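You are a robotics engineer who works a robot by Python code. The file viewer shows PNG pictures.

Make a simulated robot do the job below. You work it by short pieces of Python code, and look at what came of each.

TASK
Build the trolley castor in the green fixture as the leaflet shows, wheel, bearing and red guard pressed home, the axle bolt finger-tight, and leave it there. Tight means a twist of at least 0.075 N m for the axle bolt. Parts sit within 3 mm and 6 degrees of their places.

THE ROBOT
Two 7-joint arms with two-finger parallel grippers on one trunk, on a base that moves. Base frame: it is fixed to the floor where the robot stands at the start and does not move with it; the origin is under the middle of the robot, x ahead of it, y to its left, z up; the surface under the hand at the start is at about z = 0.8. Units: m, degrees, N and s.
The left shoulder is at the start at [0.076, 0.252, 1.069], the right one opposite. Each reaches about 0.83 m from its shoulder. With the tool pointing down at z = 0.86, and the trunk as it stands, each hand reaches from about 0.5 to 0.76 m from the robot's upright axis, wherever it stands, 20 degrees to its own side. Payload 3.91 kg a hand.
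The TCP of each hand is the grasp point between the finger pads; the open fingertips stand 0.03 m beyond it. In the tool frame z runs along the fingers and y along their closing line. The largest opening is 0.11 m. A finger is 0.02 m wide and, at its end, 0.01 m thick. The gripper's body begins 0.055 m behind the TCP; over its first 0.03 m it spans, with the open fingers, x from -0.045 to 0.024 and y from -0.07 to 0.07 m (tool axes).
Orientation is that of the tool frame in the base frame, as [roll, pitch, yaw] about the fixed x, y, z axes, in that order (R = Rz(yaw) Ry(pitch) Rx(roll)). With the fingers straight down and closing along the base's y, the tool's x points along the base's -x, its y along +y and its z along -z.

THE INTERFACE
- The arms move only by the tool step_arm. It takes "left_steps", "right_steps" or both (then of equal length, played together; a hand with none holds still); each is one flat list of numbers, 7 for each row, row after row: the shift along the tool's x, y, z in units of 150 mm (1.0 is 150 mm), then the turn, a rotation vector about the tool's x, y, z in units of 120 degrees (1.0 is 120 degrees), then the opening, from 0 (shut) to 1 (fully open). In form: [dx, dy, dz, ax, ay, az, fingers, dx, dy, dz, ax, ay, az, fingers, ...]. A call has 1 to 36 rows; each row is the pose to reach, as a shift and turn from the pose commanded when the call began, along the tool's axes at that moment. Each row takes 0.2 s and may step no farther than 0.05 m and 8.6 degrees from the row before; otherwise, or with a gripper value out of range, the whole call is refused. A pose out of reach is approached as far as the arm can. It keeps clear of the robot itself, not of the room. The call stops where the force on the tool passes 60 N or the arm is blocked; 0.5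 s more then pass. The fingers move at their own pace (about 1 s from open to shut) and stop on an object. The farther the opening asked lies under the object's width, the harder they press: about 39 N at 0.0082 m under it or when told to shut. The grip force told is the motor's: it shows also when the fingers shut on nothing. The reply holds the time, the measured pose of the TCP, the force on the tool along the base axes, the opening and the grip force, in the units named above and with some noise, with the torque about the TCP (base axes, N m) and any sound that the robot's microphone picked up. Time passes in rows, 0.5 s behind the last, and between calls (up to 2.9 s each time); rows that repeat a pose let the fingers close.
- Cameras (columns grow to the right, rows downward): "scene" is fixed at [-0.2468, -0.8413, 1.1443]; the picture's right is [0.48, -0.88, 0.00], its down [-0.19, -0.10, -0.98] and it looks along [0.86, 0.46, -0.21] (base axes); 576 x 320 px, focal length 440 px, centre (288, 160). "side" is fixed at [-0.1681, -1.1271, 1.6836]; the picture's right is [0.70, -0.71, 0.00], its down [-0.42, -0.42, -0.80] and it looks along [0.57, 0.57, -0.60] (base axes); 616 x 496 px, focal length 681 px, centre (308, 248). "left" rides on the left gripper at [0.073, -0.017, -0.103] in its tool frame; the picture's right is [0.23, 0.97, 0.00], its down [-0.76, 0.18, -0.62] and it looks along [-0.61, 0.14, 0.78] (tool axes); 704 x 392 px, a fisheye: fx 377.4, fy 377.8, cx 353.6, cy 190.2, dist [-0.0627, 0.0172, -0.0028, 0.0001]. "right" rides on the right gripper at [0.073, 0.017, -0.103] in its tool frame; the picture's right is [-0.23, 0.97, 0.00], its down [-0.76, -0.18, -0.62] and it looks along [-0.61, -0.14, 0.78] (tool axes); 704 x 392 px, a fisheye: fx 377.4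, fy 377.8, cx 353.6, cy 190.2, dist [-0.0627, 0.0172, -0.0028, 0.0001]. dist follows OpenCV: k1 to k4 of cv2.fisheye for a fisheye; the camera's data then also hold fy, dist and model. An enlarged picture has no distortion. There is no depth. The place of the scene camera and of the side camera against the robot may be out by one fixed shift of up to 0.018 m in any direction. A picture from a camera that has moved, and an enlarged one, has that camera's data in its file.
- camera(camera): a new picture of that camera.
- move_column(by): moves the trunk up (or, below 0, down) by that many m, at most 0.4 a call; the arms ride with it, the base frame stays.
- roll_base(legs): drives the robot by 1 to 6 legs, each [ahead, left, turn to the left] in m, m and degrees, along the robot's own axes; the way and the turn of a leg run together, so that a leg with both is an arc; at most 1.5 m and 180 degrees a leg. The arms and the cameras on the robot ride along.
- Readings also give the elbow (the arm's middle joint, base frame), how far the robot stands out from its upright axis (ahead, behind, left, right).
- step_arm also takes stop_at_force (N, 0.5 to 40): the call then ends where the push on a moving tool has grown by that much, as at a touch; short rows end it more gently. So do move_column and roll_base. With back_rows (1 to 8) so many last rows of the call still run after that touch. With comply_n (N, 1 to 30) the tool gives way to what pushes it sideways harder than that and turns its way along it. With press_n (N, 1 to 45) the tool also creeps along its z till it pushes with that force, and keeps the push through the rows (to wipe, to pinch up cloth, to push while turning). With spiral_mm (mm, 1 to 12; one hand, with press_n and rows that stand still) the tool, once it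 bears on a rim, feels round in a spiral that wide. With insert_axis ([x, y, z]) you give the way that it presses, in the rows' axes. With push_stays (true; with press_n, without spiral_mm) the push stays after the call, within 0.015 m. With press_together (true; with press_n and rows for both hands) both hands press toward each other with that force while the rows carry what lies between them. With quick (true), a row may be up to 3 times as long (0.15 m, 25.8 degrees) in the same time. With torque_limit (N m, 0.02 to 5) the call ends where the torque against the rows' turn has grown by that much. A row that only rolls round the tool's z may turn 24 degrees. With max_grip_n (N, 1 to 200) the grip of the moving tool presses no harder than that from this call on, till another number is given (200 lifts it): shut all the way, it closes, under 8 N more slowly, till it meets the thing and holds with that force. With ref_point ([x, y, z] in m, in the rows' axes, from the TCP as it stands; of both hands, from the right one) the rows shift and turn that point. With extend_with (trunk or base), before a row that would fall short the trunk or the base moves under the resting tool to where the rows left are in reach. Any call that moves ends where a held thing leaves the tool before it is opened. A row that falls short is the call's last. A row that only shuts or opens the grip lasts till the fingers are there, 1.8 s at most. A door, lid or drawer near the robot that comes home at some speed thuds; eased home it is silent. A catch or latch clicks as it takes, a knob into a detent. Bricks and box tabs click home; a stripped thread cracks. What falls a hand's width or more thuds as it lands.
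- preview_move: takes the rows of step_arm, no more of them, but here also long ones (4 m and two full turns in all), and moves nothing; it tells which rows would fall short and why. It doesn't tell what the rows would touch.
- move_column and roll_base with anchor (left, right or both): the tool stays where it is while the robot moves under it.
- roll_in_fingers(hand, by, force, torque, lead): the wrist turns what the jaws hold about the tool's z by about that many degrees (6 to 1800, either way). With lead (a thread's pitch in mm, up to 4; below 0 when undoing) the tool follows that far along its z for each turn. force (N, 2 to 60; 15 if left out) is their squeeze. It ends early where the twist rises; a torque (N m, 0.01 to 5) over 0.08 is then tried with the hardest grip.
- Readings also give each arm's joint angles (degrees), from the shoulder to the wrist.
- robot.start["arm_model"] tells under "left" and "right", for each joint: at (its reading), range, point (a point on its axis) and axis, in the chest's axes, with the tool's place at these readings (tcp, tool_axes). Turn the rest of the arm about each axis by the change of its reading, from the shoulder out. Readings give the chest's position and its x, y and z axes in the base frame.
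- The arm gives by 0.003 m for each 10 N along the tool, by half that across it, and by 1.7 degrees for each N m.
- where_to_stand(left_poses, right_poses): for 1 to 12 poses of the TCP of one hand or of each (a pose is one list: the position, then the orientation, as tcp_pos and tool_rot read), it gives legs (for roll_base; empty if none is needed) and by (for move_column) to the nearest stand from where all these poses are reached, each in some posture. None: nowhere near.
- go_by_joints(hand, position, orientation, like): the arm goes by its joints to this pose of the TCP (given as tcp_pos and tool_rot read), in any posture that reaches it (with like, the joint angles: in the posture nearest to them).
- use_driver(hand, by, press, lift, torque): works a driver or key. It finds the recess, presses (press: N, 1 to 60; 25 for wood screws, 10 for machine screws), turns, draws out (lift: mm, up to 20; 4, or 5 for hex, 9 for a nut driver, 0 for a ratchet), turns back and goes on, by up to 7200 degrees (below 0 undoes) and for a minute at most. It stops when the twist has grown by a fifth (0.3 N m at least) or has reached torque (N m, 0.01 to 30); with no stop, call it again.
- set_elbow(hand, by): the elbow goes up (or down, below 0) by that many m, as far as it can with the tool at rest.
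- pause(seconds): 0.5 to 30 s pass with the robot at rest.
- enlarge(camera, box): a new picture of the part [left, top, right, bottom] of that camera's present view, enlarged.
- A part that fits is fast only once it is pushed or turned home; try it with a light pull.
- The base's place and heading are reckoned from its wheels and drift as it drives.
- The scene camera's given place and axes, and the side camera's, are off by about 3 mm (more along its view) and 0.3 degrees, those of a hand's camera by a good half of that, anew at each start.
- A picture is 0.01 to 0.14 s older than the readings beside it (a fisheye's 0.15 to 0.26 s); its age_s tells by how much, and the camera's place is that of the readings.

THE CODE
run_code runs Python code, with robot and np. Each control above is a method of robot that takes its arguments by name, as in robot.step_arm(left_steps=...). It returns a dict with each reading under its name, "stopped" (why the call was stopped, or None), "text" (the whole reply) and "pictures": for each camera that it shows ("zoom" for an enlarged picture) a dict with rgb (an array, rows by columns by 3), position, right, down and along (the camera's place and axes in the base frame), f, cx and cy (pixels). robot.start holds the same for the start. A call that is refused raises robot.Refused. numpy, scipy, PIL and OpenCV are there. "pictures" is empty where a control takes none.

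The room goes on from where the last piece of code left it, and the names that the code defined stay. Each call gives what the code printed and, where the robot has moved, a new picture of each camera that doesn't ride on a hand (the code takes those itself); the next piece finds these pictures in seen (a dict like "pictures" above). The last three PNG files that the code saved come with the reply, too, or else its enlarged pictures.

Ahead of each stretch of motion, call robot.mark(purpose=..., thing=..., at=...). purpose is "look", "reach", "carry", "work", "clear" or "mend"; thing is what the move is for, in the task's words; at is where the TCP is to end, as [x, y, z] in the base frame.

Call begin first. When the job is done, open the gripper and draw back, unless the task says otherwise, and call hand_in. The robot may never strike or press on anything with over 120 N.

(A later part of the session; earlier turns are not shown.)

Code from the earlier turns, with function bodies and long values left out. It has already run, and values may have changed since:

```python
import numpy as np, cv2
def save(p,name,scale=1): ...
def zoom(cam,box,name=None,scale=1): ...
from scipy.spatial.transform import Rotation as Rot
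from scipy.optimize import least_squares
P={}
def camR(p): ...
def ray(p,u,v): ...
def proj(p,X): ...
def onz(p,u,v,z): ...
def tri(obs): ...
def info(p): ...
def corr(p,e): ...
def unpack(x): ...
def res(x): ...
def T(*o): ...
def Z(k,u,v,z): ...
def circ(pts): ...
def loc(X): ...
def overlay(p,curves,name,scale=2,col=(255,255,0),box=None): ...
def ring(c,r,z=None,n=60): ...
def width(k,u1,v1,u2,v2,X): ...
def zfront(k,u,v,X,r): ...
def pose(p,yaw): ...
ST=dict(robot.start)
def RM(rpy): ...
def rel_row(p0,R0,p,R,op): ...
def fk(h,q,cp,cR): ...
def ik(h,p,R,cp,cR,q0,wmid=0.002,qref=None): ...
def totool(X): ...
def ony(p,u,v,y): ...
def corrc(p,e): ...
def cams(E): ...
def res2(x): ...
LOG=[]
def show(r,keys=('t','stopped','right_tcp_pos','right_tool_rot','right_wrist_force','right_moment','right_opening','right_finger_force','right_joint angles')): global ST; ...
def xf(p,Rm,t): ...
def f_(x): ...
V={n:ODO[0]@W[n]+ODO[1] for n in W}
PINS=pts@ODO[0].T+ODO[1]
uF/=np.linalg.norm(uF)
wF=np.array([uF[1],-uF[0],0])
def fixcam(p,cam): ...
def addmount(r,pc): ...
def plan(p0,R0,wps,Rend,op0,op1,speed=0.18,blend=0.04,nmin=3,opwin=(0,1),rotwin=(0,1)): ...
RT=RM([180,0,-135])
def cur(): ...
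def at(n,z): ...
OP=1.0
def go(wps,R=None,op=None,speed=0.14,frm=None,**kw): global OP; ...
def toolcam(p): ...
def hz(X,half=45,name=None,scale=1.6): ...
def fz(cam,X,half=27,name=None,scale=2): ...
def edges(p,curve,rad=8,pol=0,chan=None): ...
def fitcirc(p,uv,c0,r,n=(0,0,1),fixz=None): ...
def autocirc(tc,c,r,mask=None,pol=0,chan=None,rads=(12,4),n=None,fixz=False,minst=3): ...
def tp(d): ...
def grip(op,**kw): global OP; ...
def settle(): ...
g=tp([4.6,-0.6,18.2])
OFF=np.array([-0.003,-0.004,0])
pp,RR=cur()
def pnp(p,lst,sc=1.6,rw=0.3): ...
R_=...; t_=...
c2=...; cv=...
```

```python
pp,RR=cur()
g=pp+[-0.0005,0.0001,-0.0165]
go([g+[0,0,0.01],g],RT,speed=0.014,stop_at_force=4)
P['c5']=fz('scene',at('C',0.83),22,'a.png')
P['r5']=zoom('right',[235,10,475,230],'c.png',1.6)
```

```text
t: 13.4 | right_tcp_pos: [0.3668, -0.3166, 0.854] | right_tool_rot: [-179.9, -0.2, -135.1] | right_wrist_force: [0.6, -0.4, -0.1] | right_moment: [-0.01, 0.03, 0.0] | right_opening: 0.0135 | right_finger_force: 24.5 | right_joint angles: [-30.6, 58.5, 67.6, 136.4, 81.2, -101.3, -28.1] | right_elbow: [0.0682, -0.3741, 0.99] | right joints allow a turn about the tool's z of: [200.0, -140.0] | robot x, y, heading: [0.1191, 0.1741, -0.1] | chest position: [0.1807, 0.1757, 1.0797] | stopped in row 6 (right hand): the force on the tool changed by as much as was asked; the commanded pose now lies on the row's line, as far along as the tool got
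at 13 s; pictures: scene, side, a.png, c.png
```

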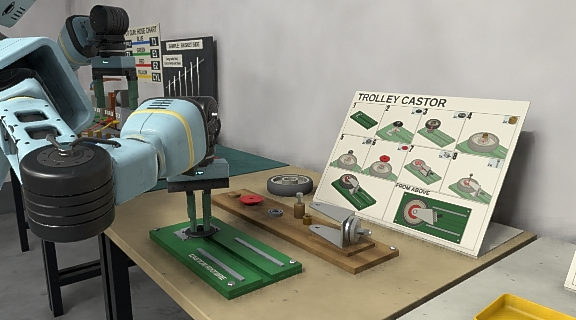

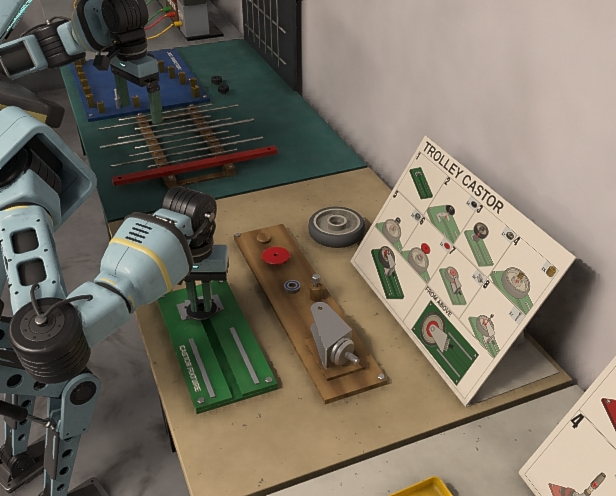

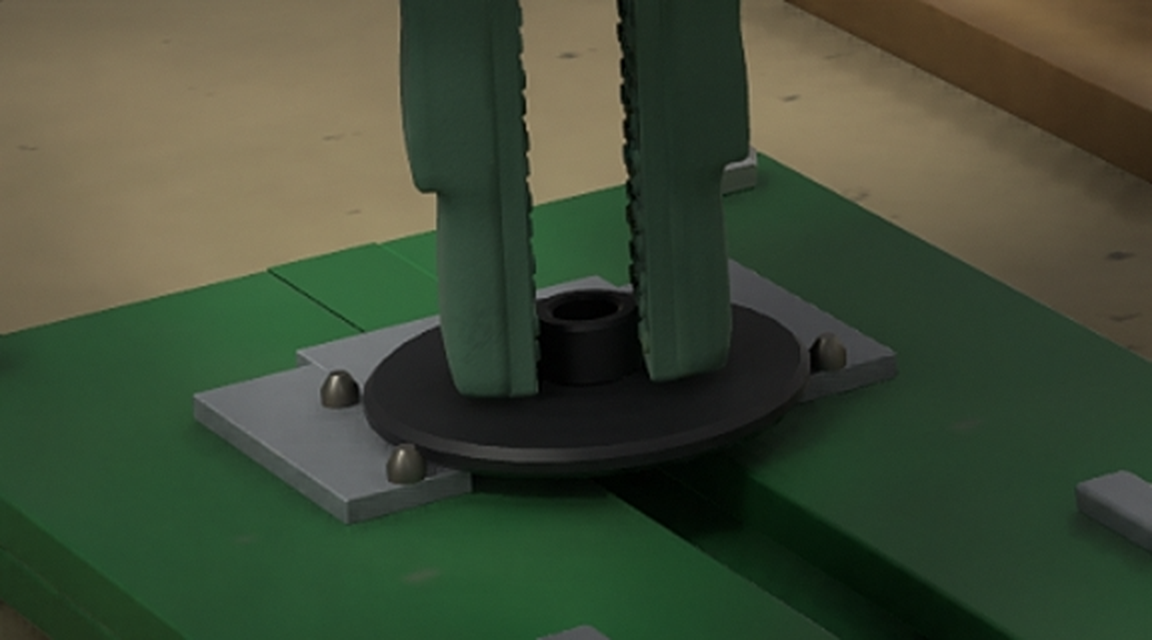

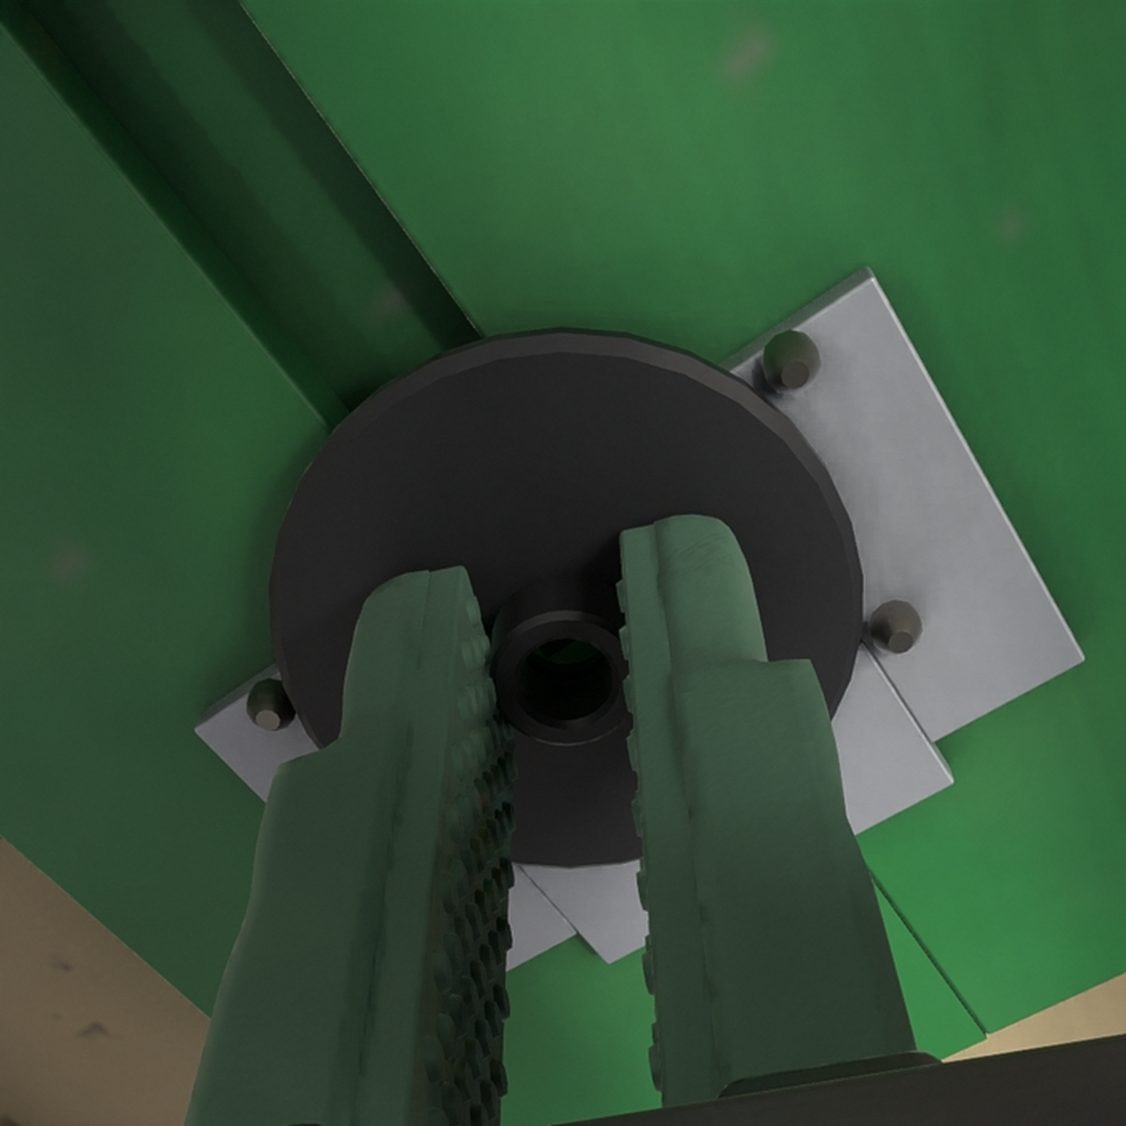

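```python
t_,R_=pnp(P['r5'],[('LpNL',872,277),('LpFL',1084,658),('MpFL',954,781),('RpNR',195,730),('MpFR',610,963),(PINS[0],795,375),(PINS[1],900,641),(PINS[4],268,718)])
c2,_,cv=autocirc(toolcam(P['r5']),[0,0,0.032],0.029,pol=1,chan=[0,1,0],rads=(8,4),mask=lambda a:(abs(a)<85)|(abs(a)>170))
print('disc', t_+R_@c2, V['C'])
```

```text
pnp tcp [ 0.3702 -0.3111  0.8551] d [3.37 5.53 1.1 ] rot [ 0.02 -0.14 -0.06] res [-0.2 -1.1 -0.3  0.7 -0.7 -0.   0.7 -0.1 -1.1  0.   0.  -0.3  1.   0.1  0.3  0.9]
circle [-0.32  0.03 32.98] r 29.0 n 47 inl 40 med 0.072
disc [ 0.3704 -0.3109  0.8221] [ 0.37   -0.3105  0.8196]
at 13 s; pictures: none, as the robot has not moved
```

```python
pp,RR=cur()
hubT=at('hub',0.877)+np.array([-0.0035,-0.004,0])
rows=plan(pp,RR,[at(pp,0.915),at(hubT,0.915),hubT],RT,0.2,0.5,speed=0.14)
pv=robot.preview_move(right_steps=rows)['text']; print(pv)
if pv.startswith('every'):
    robot.mark(purpose='clear',thing='black guard',at=[float(x) for x in at(pp,0.9)])
    OP=0.022/0.11
    r=robot.step_arm(right_steps=[0,0,0.0005/0.15,0,0,0,0, 0,0,0.0005/0.15,0,0,0,OP]); show(r)
    robot.mark(purpose='reach',thing='wheel',at=[float(x) for x in at(hubT,0.853)])
    go([at(pp,0.915),at(hubT,0.915),hubT],RT,0.055,blend=0.03,opwin=(0.15,0.7))
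    settle()
    P['c6']=fz('scene',at('C',0.825),18,'a.png')
    P['s6']=fz('side',at('C',0.825),26,'b.png')
    P['r6']=zoom('right',[235,10,475,230],'c.png',1.6)
```

```text
every row is in reach
t: 14.1 | right_tcp_pos: [0.3658, -0.3171, 0.852] | right_tool_rot: [180.0, -0.3, -135.0] | right_wrist_force: [0.6, -0.2, 1.4] | right_moment: [0.03, 0.02, 0.03] | right_opening: 0.0223 | right_finger_force: 0.4 | right_joint angles: [-30.7, 58.4, 67.4, 136.4, 81.1, -101.2, -28.2] | right_elbow: [0.0682, -0.3741, 0.99] | right joints allow a turn about the tool's z of: [200.0, -140.0] | robot x, y, heading: [0.1191, 0.1741, -0.1] | chest position: [0.1807, 0.1757, 1.0797]
t: 17.9 | right_tcp_pos: [0.7482, -0.308, 0.8806] | right_tool_rot: [179.9, 0.2, -135.2] | right_wrist_force: [-0.1, -0.3, 0.2] | right_moment: [0.0, -0.02, 0.0] | right_opening: 0.0548 | right_finger_force: 0.0 | right_joint angles: [-50.2, 132.1, 73.2, 53.9, 101.0, -84.4, -40.1] | right_elbow: [0.4408, -0.3024, 1.0966] | right joints allow a turn about the tool's z of: [210.0, -130.0] | robot x, y, heading: [0.1191, 0.1742, -0.1] | chest position: [0.1806, 0.1756, 1.08]
t: 18.5 | right_tcp_pos: [0.7482, -0.3079, 0.8807] | right_tool_rot: [179.9, 0.2, -135.2] | right_wrist_force: [-0.9, 0.8, 0.3] | right_mean force: [0.18, 0.04, -0.21] | right_moment: [-0.05, -0.03, 0.02] | right_opening: 0.0548 | right_finger_force: 0.1 | right_joint angles: [-50.2, 132.1, 73.2, 54.0, 101.0, -84.4, -40.1] | right_elbow: [0.4408, -0.3024, 1.0966] | robot x, y, heading: [0.1191, 0.1741, -0.1] | chest position: [0.1807, 0.1757, 1.08]
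at 18 s; pictures: scene, side, a.png, b.png, c.png
```

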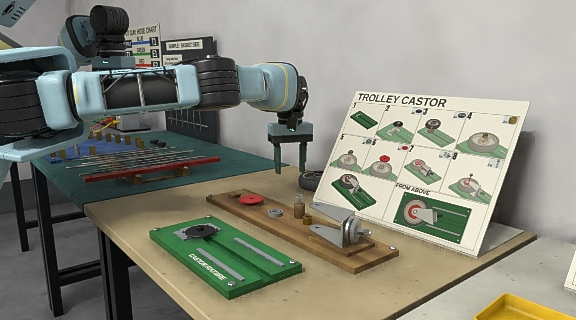

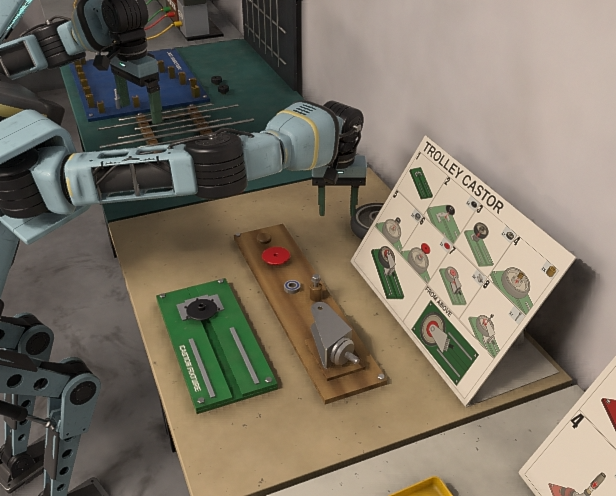

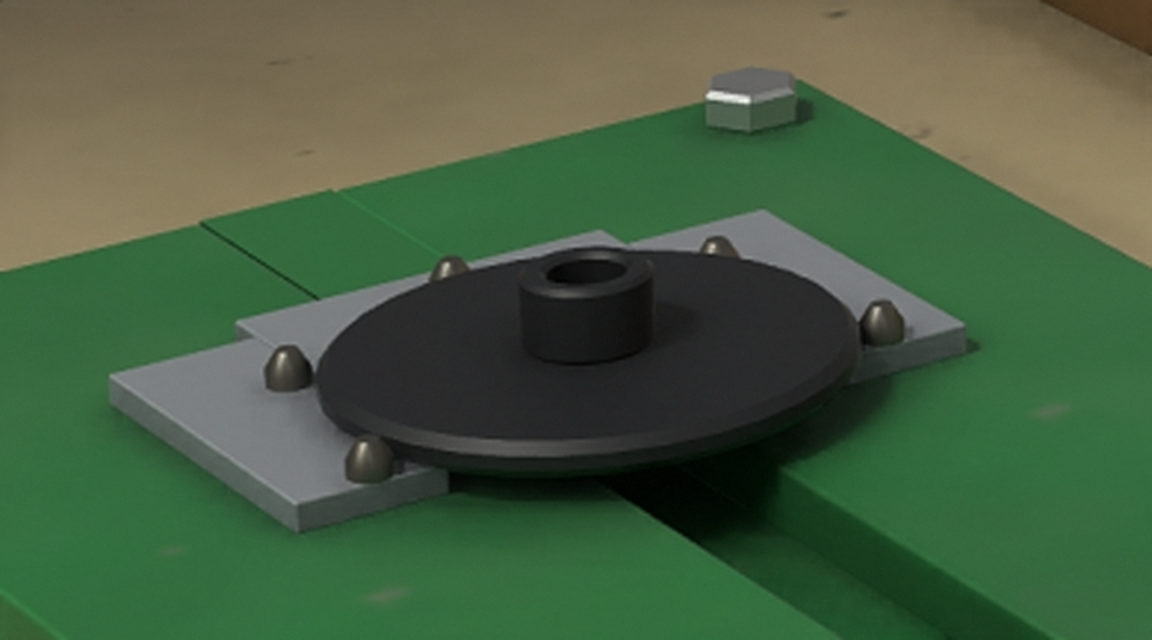

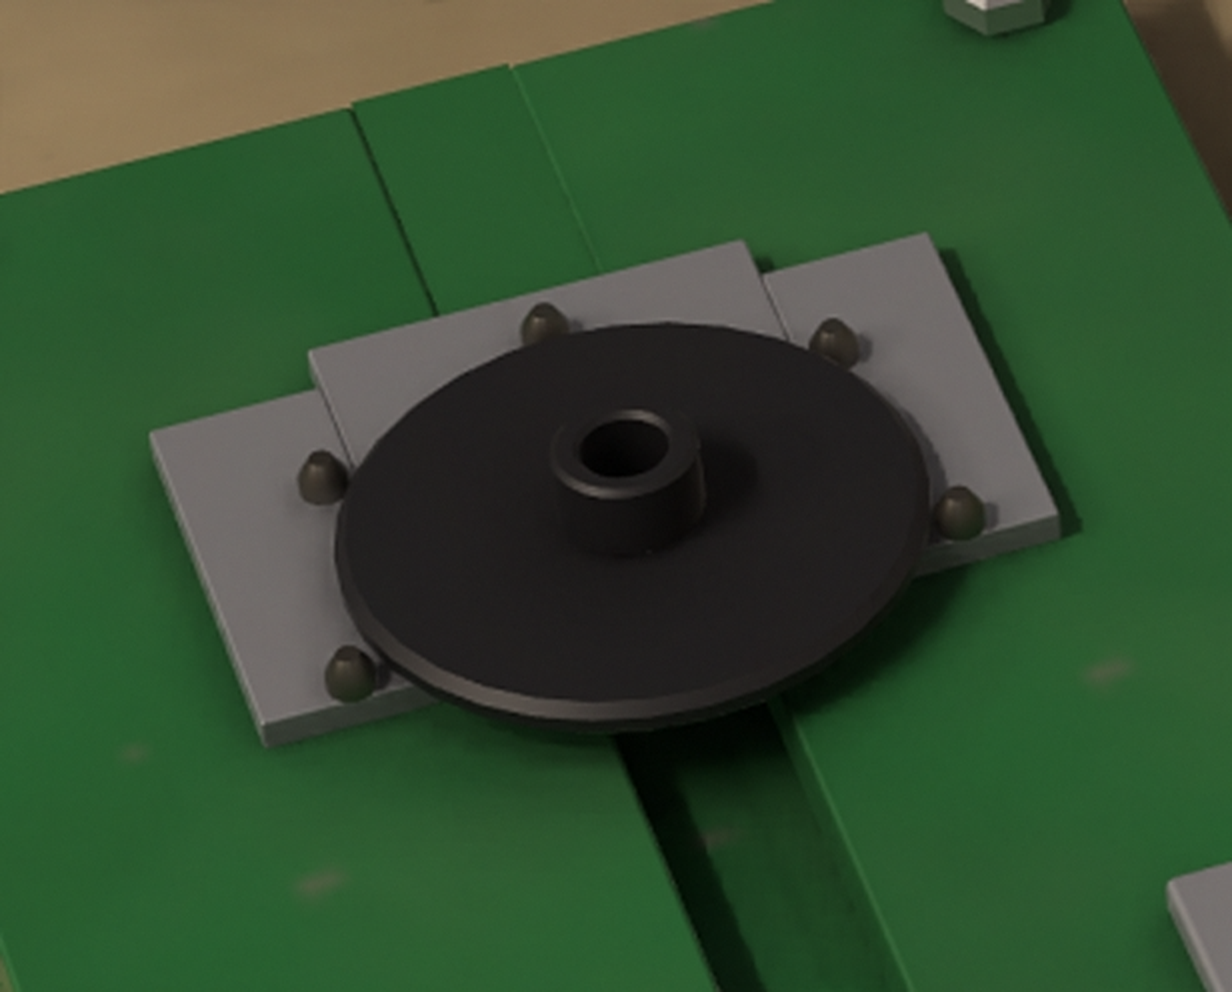

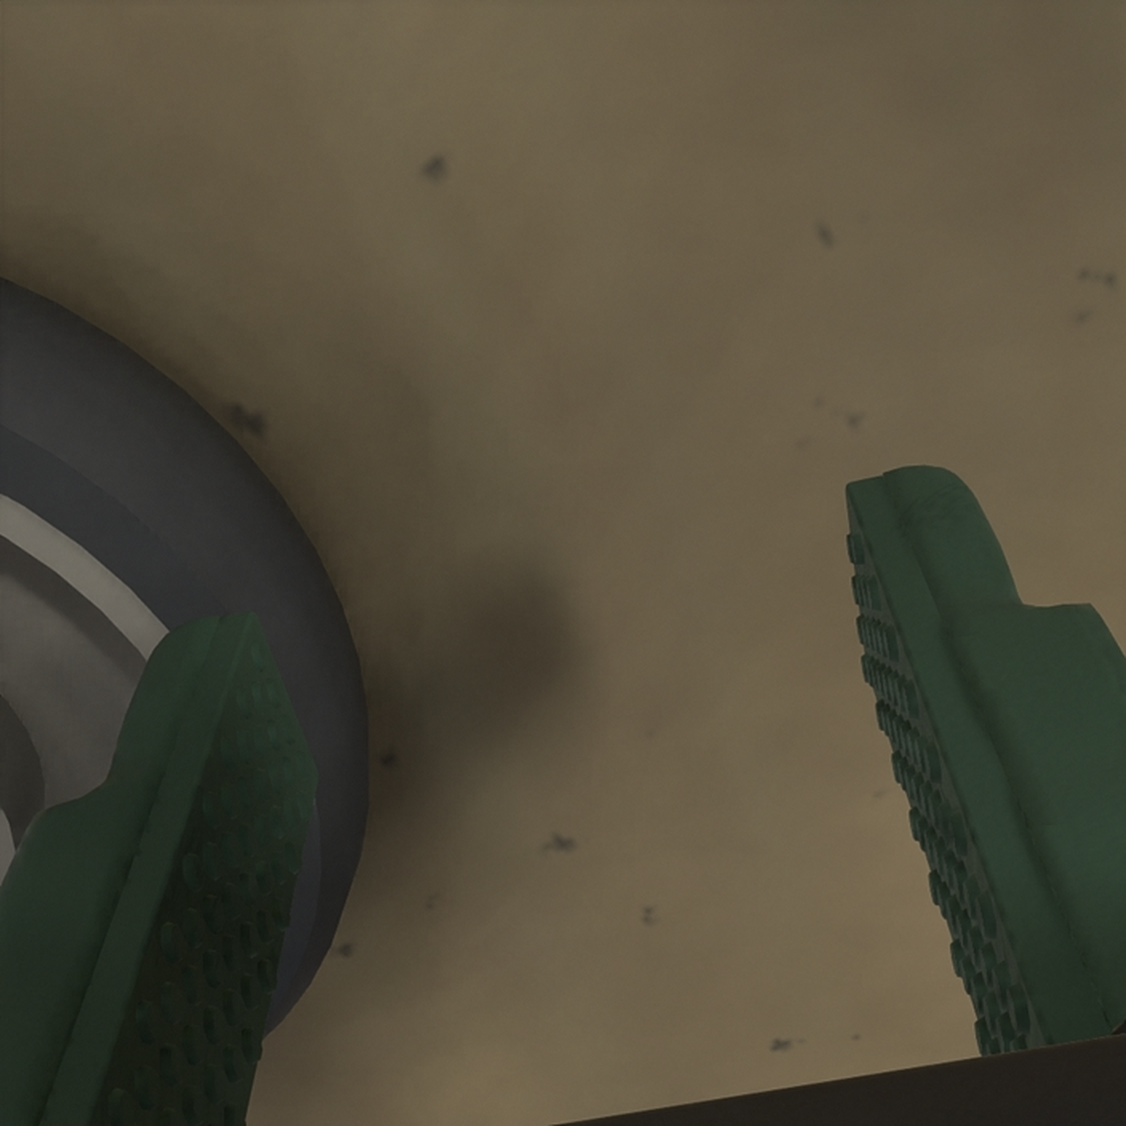

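```python
pc=robot.camera(camera='right')['pictures']['right']; save(pc,'a.png',1.6); P['r6full']=pc
P['s6w']=zoom('side',[300,150,440,275],'b.png',2)
P['r6w']=zoom('right',[60,60,300,270],'c.png',1.6)
for l in LOG[-2:]: print(l['text'])
```

```text
t: 17.9
left_tcp_pos: [0.5453, 0.0939, 1.0504]
left_tool_rot: [180.0, 0.0, -179.8]
left_wrist_force: [0.4, -0.7, -0.4]
left_moment: [0.0, 0.0, 0.0]
left_opening: 0.1099
left_finger_force: 0.0
left_joint angles: [126.5, -4.9, -64.8, 85.2, 92.8, -115.1, 92.0]
left_elbow: [0.5235, 0.3716, 1.1099]
right_tcp_pos: [0.7482, -0.308, 0.8806]
right_tool_rot: [179.9, 0.2, -135.2]
right_wrist_force: [-0.1, -0.3, 0.2]
right_moment: [0.0, -0.02, 0.0]
right_opening: 0.0548
right_finger_force: 0.0
right_joint angles: [-50.2, 132.1, 73.2, 53.9, 101.0, -84.4, -40.1]
right_elbow: [0.4408, -0.3024, 1.0966]
right joints allow a turn about the tool's z of: [210.0, -130.0]
trunk travel left (down, up): [-0.332, 0.182]
robot x, y, heading: [0.1191, 0.1742, -0.1]
stands out: [0.683, 0.31, 0.311, 0.555]
chest position: [0.1806, 0.1756, 1.08]
chest axes: [[0.8498, 0.0004, -0.5271], [-0.0004, 1.0, 0.0], [0.5271, 0.0002, 0.8498]]
t: 18.5
left_tcp_pos: [0.5454, 0.0939, 1.0504]
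left_tool_rot: [180.0, 0.0, -179.8]
left_wrist_force: [-0.4, 0.2, -0.2]
left_mean force: [0.02, 0.19, -0.08]
left_moment: [-0.02, -0.02, 0.01]
left_opening: 0.1099
left_finger_force: 0.0
left_joint angles: [126.5, -4.9, -64.8, 85.2, 92.8, -115.1, 92.0]
left_elbow: [0.5235, 0.3716, 1.1099]
right_tcp_pos: [0.7482, -0.3079, 0.8807]
right_tool_rot: [179.9, 0.2, -135.2]
right_wrist_force: [-0.9, 0.8, 0.3]
right_mean force: [0.18, 0.04, -0.21]
right_moment: [-0.05, -0.03, 0.02]
right_opening: 0.0548
right_finger_force: 0.1
right_joint angles: [-50.2, 132.1, 73.2, 54.0, 101.0, -84.4, -40.1]
right_elbow: [0.4408, -0.3024, 1.0966]
trunk travel left (down, up): [-0.332, 0.182]
robot x, y, heading: [0.1191, 0.1741, -0.1]
stands out: [0.683, 0.31, 0.312, 0.555]
chest position: [0.1807, 0.1757, 1.08]
chest axes: [[0.8498, 0.0004, -0.5272], [-0.0004, 1.0, 0.0], [0.5272, 0.0002, 0.8498]]
at 18 s; pictures: a.png, b.png, c.png
```

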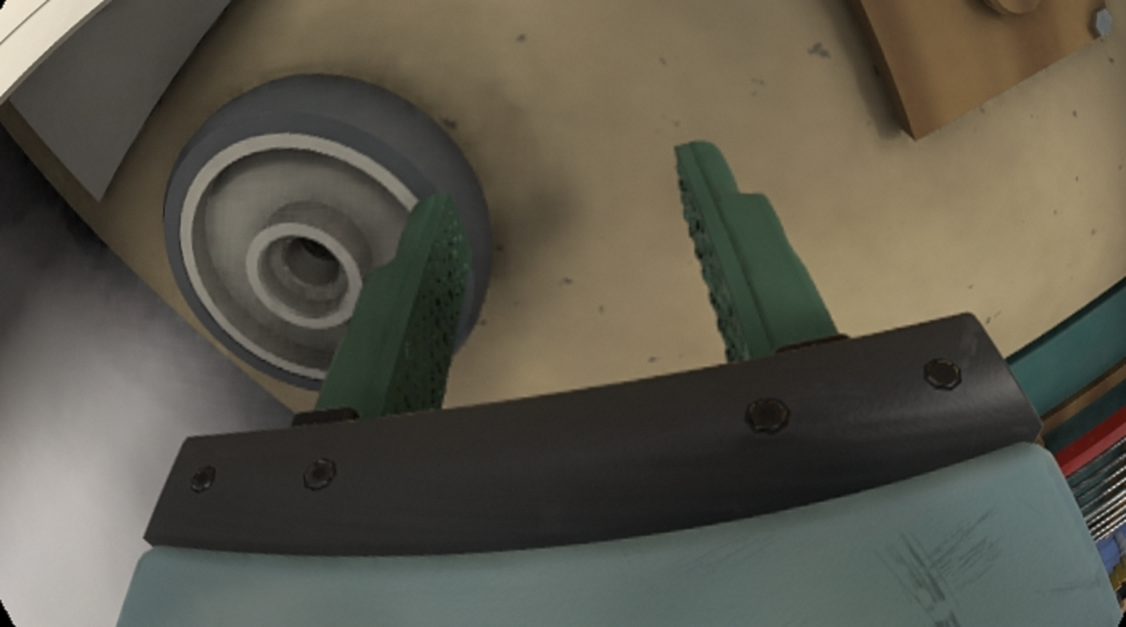

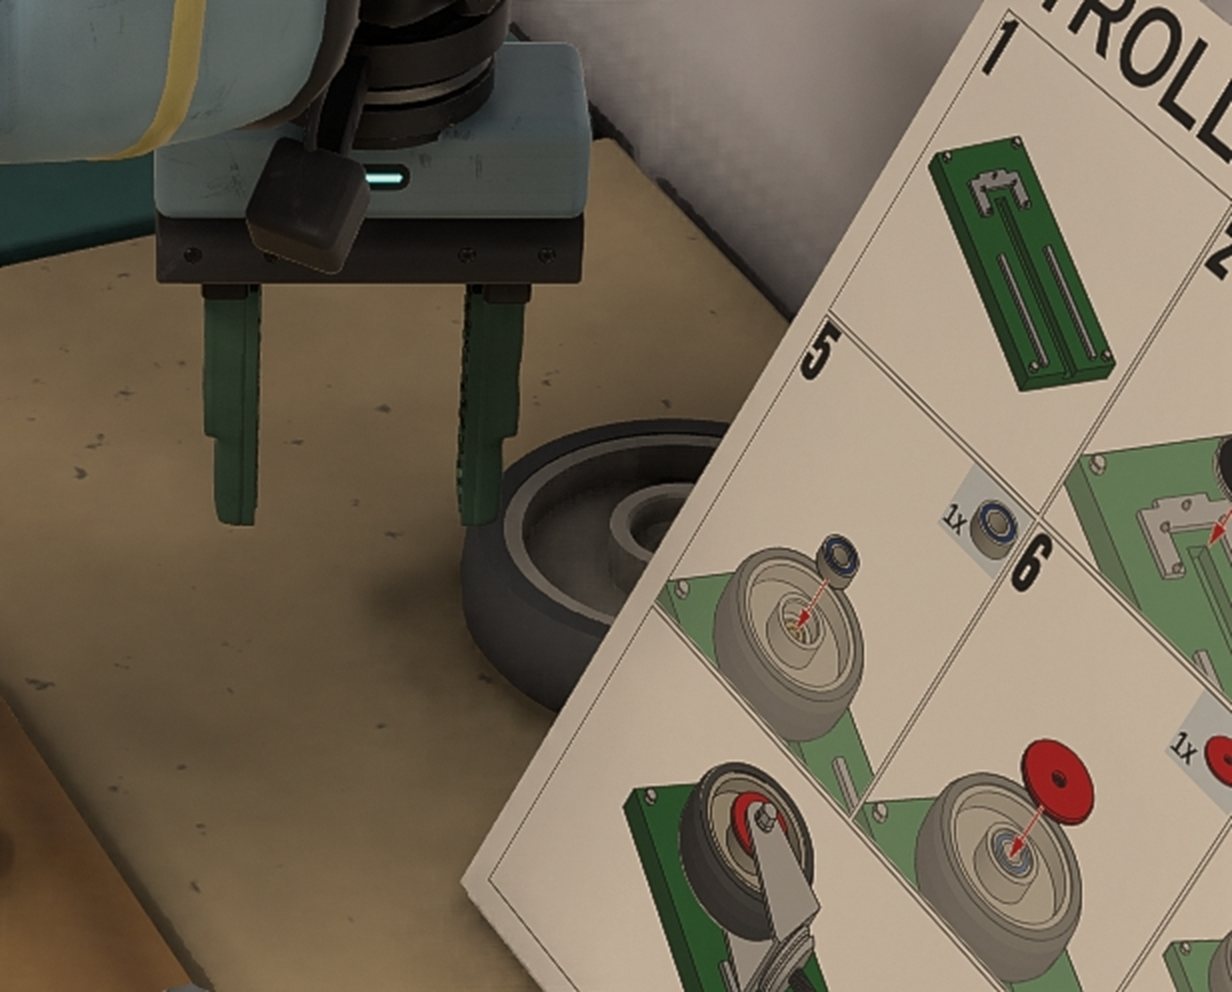

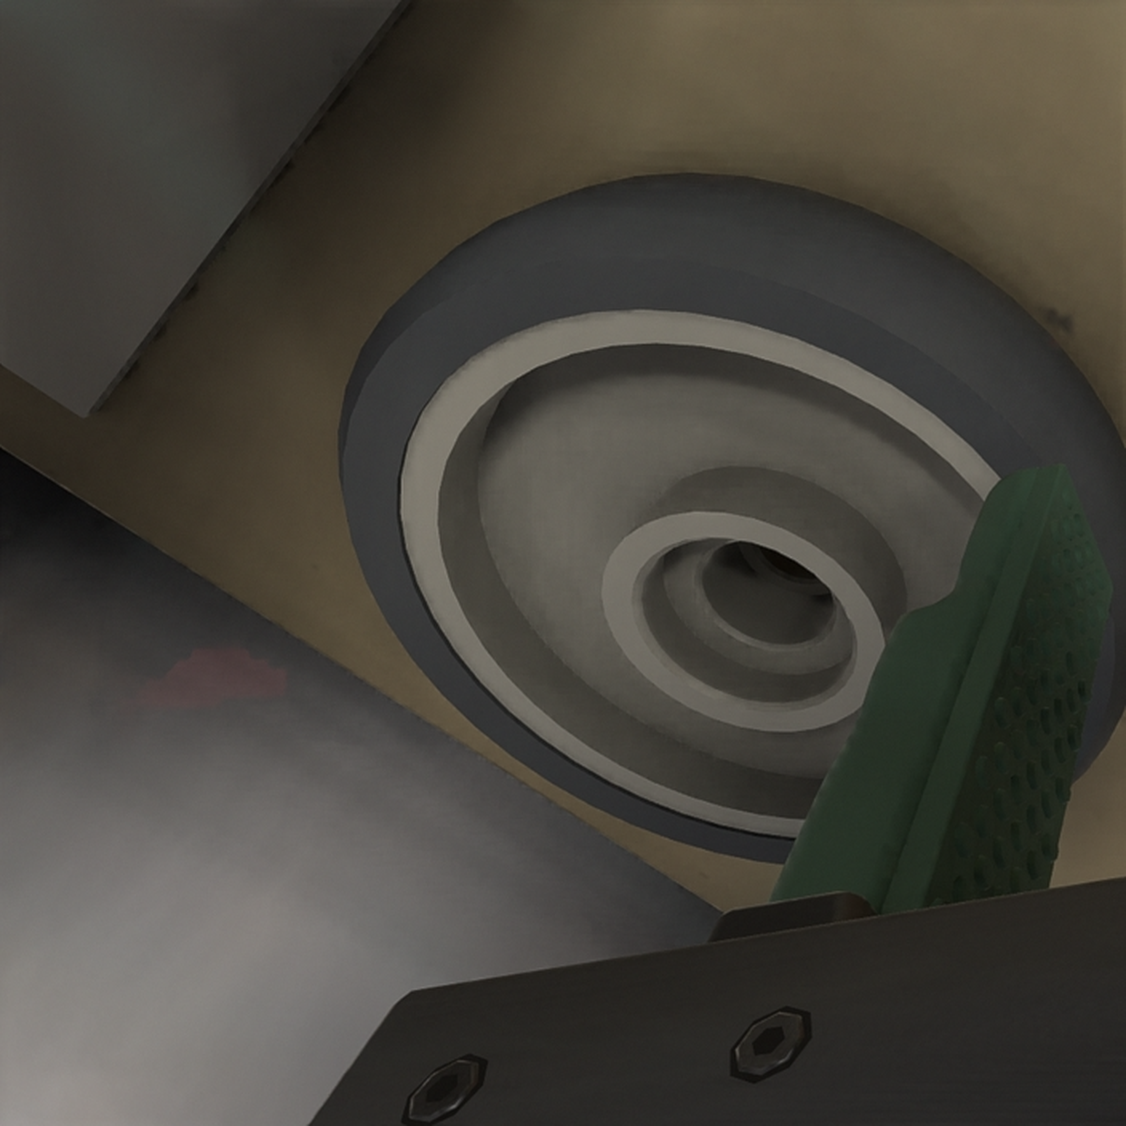

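```python
tc=toolcam(P['r6w']); nT=cur()[1].T@[0,0,1]
uv=np.array([(603,590),(710,511),(786,731),(820,545),(880,620),(660,680),(630,535)])/1.6
c,e=fitcirc(tc,uv,np.array([-0.02,-0.08,0.047]),0.0215,n=nT); print(c,e)
ch,_,cv=autocirc(tc,c,0.0215,pol=-1,rads=(5,3))
cr,rr_,cv2_=autocirc(tc,ch+[0,0,0.003],0.0458,pol=1,rads=(10,3))
overlay(tc,[cv,cv2_],'a.png',1.6)
pp,RR=cur(); H=pp+RR@ch; print('hub (reading frame)',H)
sd_=fixcam(P['s6w'],'side'); P['c6w']=fz('scene',at(H,0.86),30,'b.png')
S0=fixcam(robot.start['pictures']['side'],'side'); C0=fixcam(robot.start['pictures']['scene'],'scene')
LF={n:tri([(S0,*a),(C0,*b)])[0] for n,a,b in [('BL',(351,261),(312,201)),('TL',(425,135.5),(356,91)),('TR',(576,258),(531,101)),('BR',(467,404),(477,256))]}
Hv=H+[0.003,0.004,0]
def uw(X,O=Hv): return np.array([(X-O)@uF,(X-O)@wF,X[2]]).round(3)
for n in LF: print(n,uw(LF[n]))
def tz(p,u,v,z):
    o,d=ray(toolcam(p),u/1.6,v/1.6); o=pp+[0.003,0.004,0.001]+RR@o; d=RR@d; return o+d*(z-o[2])/d[2]
print('leaflet foot',uw(tz(P['r6w'],88,415,0.803)),uw(tz(P['r6w'],400,0,0.803)),'table back',uw(tz(P['r6w'],0,447,0.801)),uw(tz(P['r6w'],720,910,0.801)))
for yaw in (-135,157,180):
    print(yaw,robot.preview_move(right_steps=[float(x) for x in rel_row(pp,RR,at(H,0.853),RM([180,0,yaw]),0.5)])['text'])
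    print(robot.where_to_stand(right_poses=[pose(at(H,0.853),yaw),pose(at('C',0.88),yaw)])['text'])
```

```text
[-0.0144 -0.0929  0.0464] [ 0.0307  0.0394  0.0309  0.4843 -0.0702 -1.1802 -0.0855]
circle [-14.29 -92.89  46.07] r 21.5 n 114 inl 108 med 0.005
circle [-14.02 -92.46  48.48] r 45.8 n 80 inl 80 med 0.001
hub (reading frame) [ 0.8239 -0.3636  0.8345]
BL [-0.082 -0.106  0.802]
TL [-0.083  0.039  1.066]
TR [-0.506  0.048  1.067]
BR [-0.503 -0.094  0.804]
leaflet foot [-0.085  0.083  0.803] [-0.087 -0.019  0.803] table back [-0.091  0.104  0.801] [0.059 0.105 0.801]
-135 right hand would fall short: row 1 (row 1: joint 2 at its end (1 is at the shoulder); short by 0.051 m and 0.0 degrees; no clear posture reaches the last pose from here; it does with the base 0.071 m ahead and -0.071 to the left; with extend_with the robot looks for a place from which the rows are in reach)
legs: [[0.0, -0.075, 0.0], [0.0, 0.0, 30.0]]
by: -0.1
157 right hand would fall short: row 1 (row 1: joint 2 at its end (1 is at the shoulder); short by 0.05 m and 33.0 degrees; no clear posture reaches the last pose from here; it does with the base 0.071 m ahead and -0.071 to the left; it does with the tool turned by [-12.0, -28.0, 0.0] degrees about the base axes; with extend_with the robot looks for a place from which the rows are in reach)
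legs: [[0.0, -0.075, 0.0], [0.0, 0.0, 30.0]]
by: -0.1
180 right hand would fall short: row 1 (row 1: joint 2 at its end (1 is at the shoulder); short by 0.05 m and 22.0 degrees; no clear posture reaches the last pose from here; it does with the base 0.071 m ahead and -0.071 to the left; with extend_with the robot looks for a place from which the rows are in reach)
legs: [[0.0, -0.075, 0.0], [0.0, 0.0, 30.0]]
by: -0.1
at 18 s; pictures: scene, side, a.png, b.png
```

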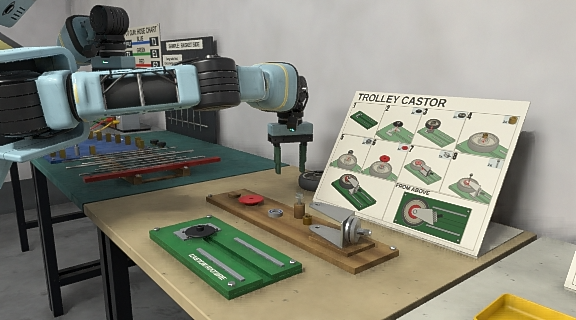

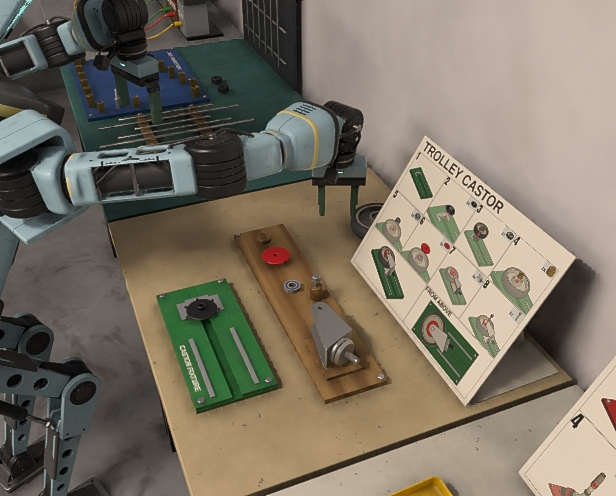

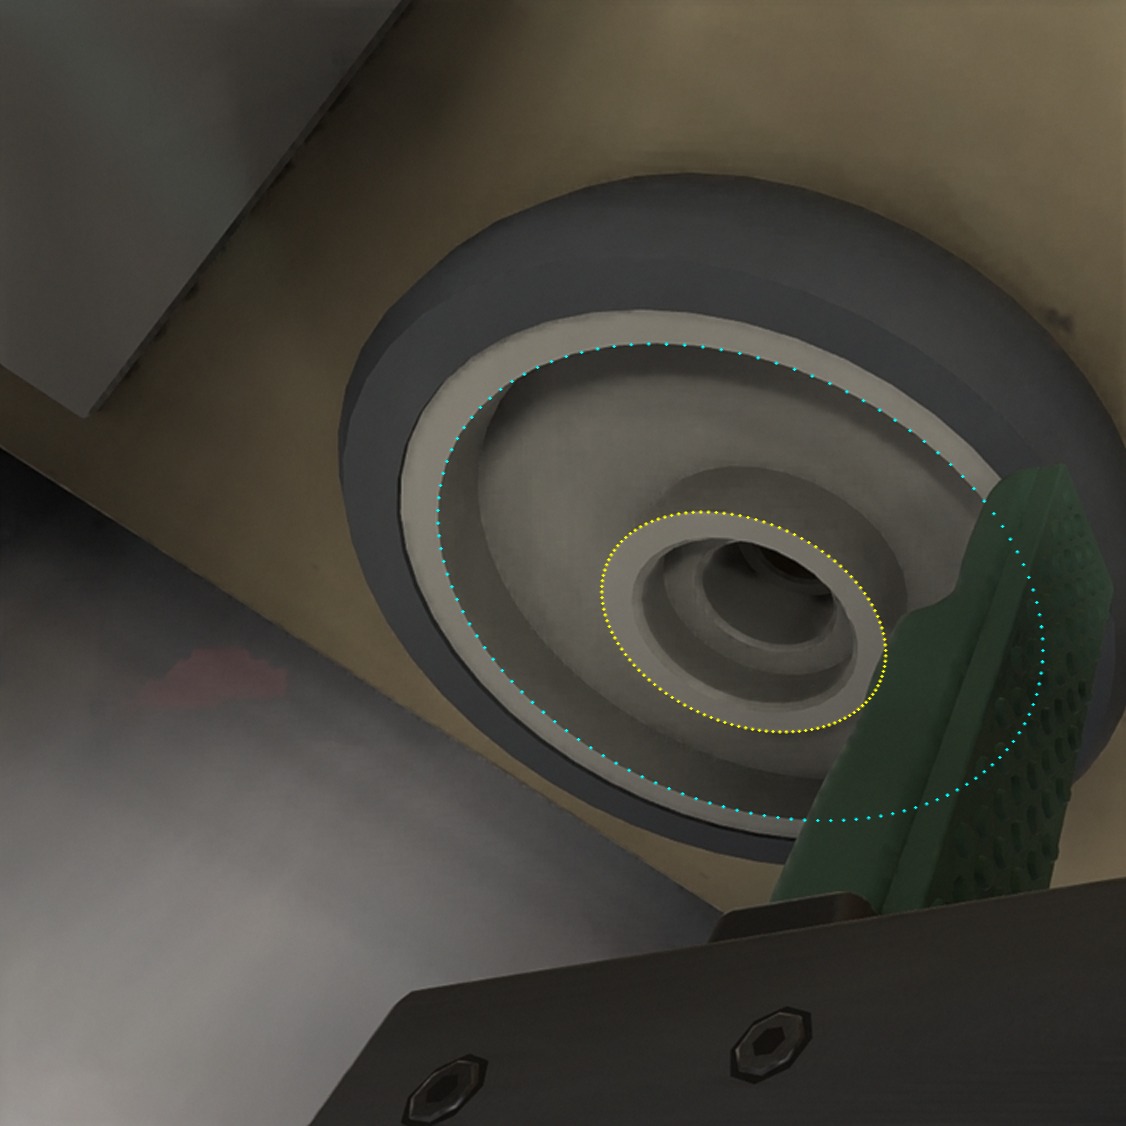

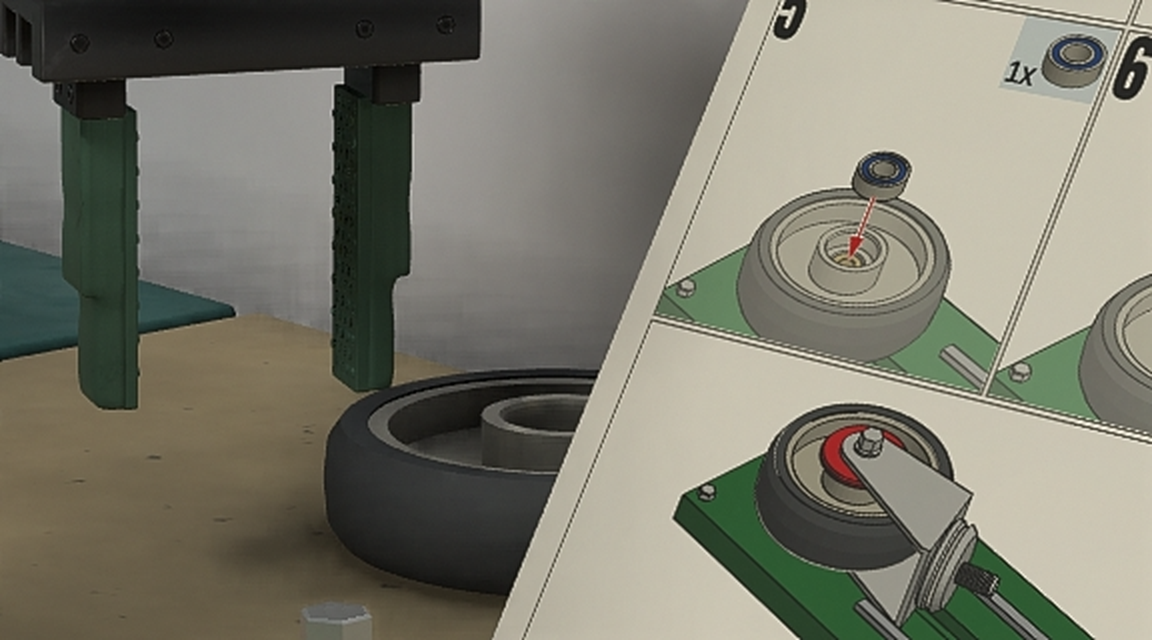

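```python
robot.mark(purpose='reach',thing='wheel',at=[0.824,-0.364,0.853])
r=robot.roll_base(legs=[[0.075,-0.025,0]]); show(r)
settle()
pc=robot.camera(camera='right')['pictures']['right']; save(pc,'a.png',1.6)
P['r7']=zoom('right',[190,0,470,230])
pp,RR=cur(); g=RR.T@(H-pp); print(g)
tc=toolcam(P['r7'])
ch,_,cv=autocirc(tc,g,0.0215,pol=-1,rads=(25,8,3))
cr,rr_,cv2_=autocirc(tc,ch+[0,0,0.0025],0.0458,pol=1,rads=(8,3))
overlay(tc,[cv,cv2_],'b.png',1.6)
```

```text
t: 22.3 | right_tcp_pos: [0.8013, -0.3233, 0.8808] | right_tool_rot: [179.9, 0.2, -135.2] | right_wrist_force: [0.6, -0.5, 0.1] | right_moment: [-0.02, 0.0, 0.01] | right_opening: 0.0548 | right_finger_force: 0.1 | right_joint angles: [-50.2, 132.1, 73.2, 54.0, 101.0, -84.4, -40.1] | right_elbow: [0.4917, -0.322, 1.0953] | robot x, y, heading: [0.1737, 0.1561, -0.1] | chest position: [0.2329, 0.1585, 1.0808] | stops so far: 1 | stopped in leg 1: the robot was blocked (the scanner: something stands in the base's way); the commanded pose is now the measured one
t: 22.8 | right_tcp_pos: [0.8013, -0.3233, 0.8808] | right_tool_rot: [179.9, 0.2, -135.2] | right_wrist_force: [0.4, -0.4, 0.0] | right_mean force: [-0.21, -0.08, 0.11] | right_moment: [0.01, -0.03, -0.02] | right_opening: 0.0548 | right_finger_force: 0.1 | right_joint angles: [-50.2, 132.1, 73.2, 54.0, 101.0, -84.4, -40.1] | right_elbow: [0.4917, -0.322, 1.0953] | robot x, y, heading: [0.1737, 0.1561, -0.1] | chest position: [0.2329, 0.1585, 1.0808] | stops so far: 1
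[ 0.0125 -0.0446  0.0462]
circle [ 10.65 -43.85  46.41] r 21.5 n 102 inl 101 med 0.043
circle [ 10.87 -43.7   48.89] r 45.8 n 86 inl 85 med 0.036
at 23 s; pictures: scene, side, a.png, b.png
```

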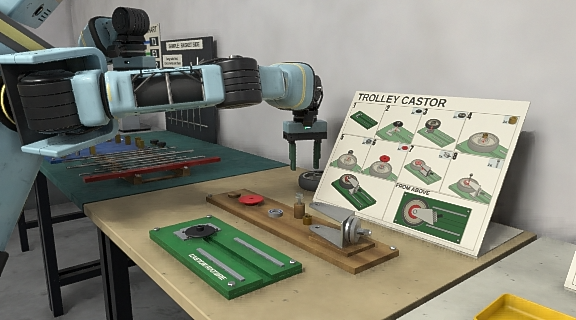

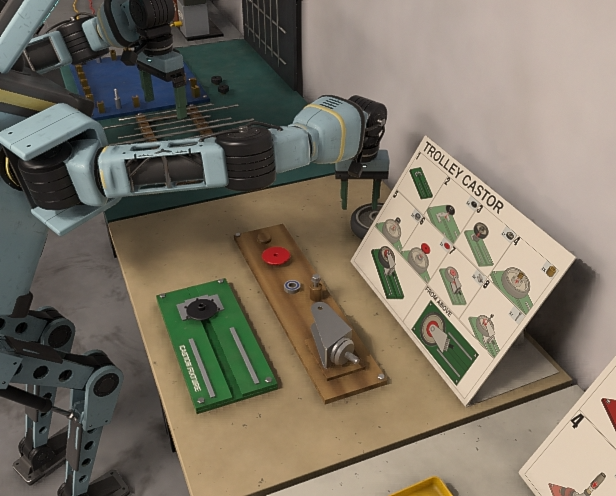

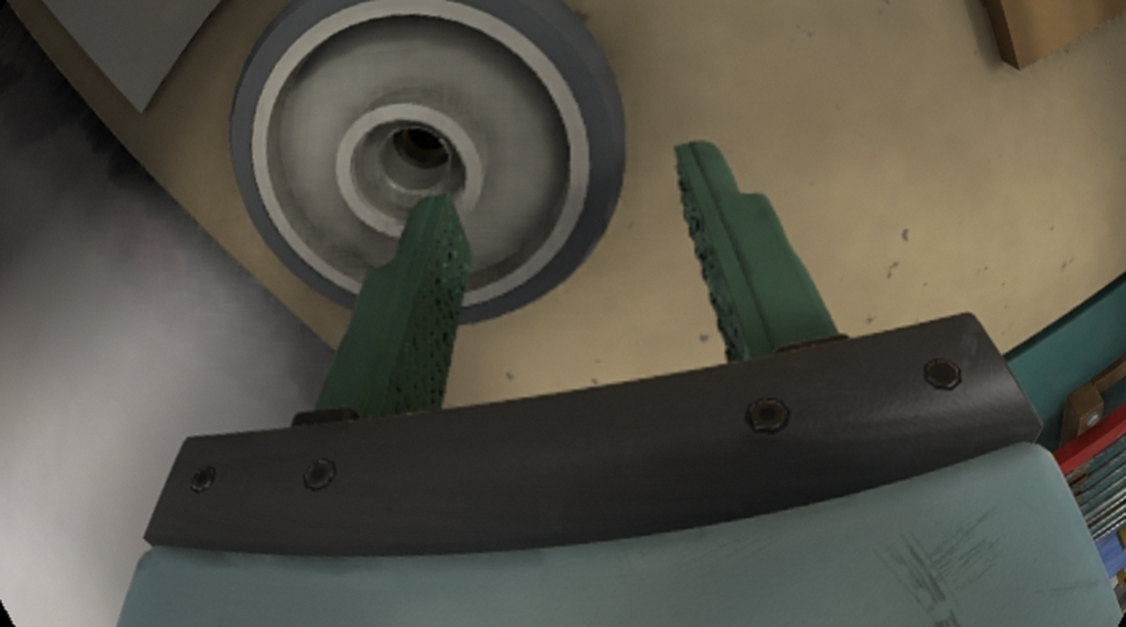

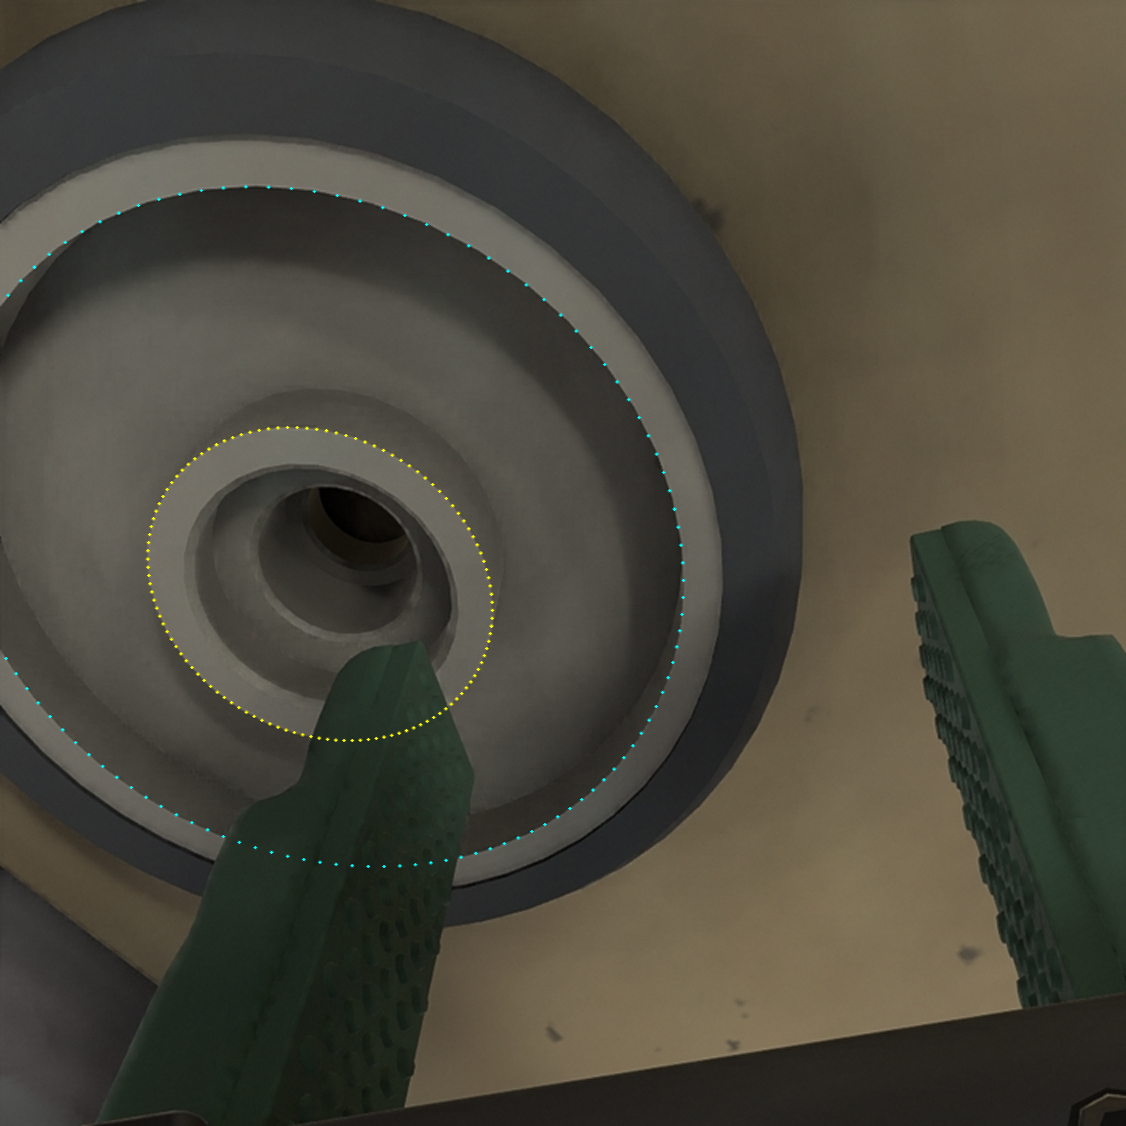

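```python
pp,RR=cur(); H=pp+RR@ch; print(H)
RW=RM([180,0,-160])
rows=plan(pp,RR,[at(H,0.878),at(H,0.853)],RW,0.5,0.5,speed=0.05,blend=0.01,rotwin=(0,0.7))
print(len(rows)//7,robot.preview_move(right_steps=rows)['text'])
rr=[]
for w in [at(H,0.878),at(H,0.853),at(H,0.89)]: rr+=rel_row(pp,RR,w,RW,0.5)
print(robot.preview_move(right_steps=[float(x) for x in rr])['text'])
cpn=np.array(ST['chest position']); cRn=np.array(ST['chest axes']).T
print(fk('right',ST['right_joint angles'],cpn,cRn)[0],pp)
for z in (0.878,0.853):
    q,e,el=ik('right',at(H,z),RW,cpn,cRn,np.array(ST['right_joint angles']),qref=np.array(ST['right_joint angles'])); print(q.round(1),e,el)
for d in (0.004,0.008,0.015): print(d,robot.preview_move(right_steps=[float(x) for x in rel_row(pp,RR,at(H+wF*d,0.853),RW,0.5)])['text'])
```

```text
[ 0.8247 -0.3617  0.8343]
7 every row is in reach
every row is in reach
[ 0.8011 -0.3239  0.8813] [ 0.8013 -0.3233  0.8808]
[-54.1 141.3  73.8  29.5 103.4 -86.2 -30.1] 4.687629738057894e-06 [ 0.5277 -0.2791  1.0817]
[-56.7 141.6  74.   28.8 103.8 -83.8 -30.5] 5.014490325999138e-06 [ 0.5289 -0.2775  1.0691]
0.004 every row is in reach
0.008 every row is in reach
0.015 right hand would fall short: row 1 (row 1: joint 2 at its end (1 is at the shoulder); short by 0.009 m and 3.0 degrees; the last pose is in reach with the trunk moved by -0.05 m; with extend_with the robot looks for a place from which the rows are in reach)
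at 23 s; pictures: scene, side
```

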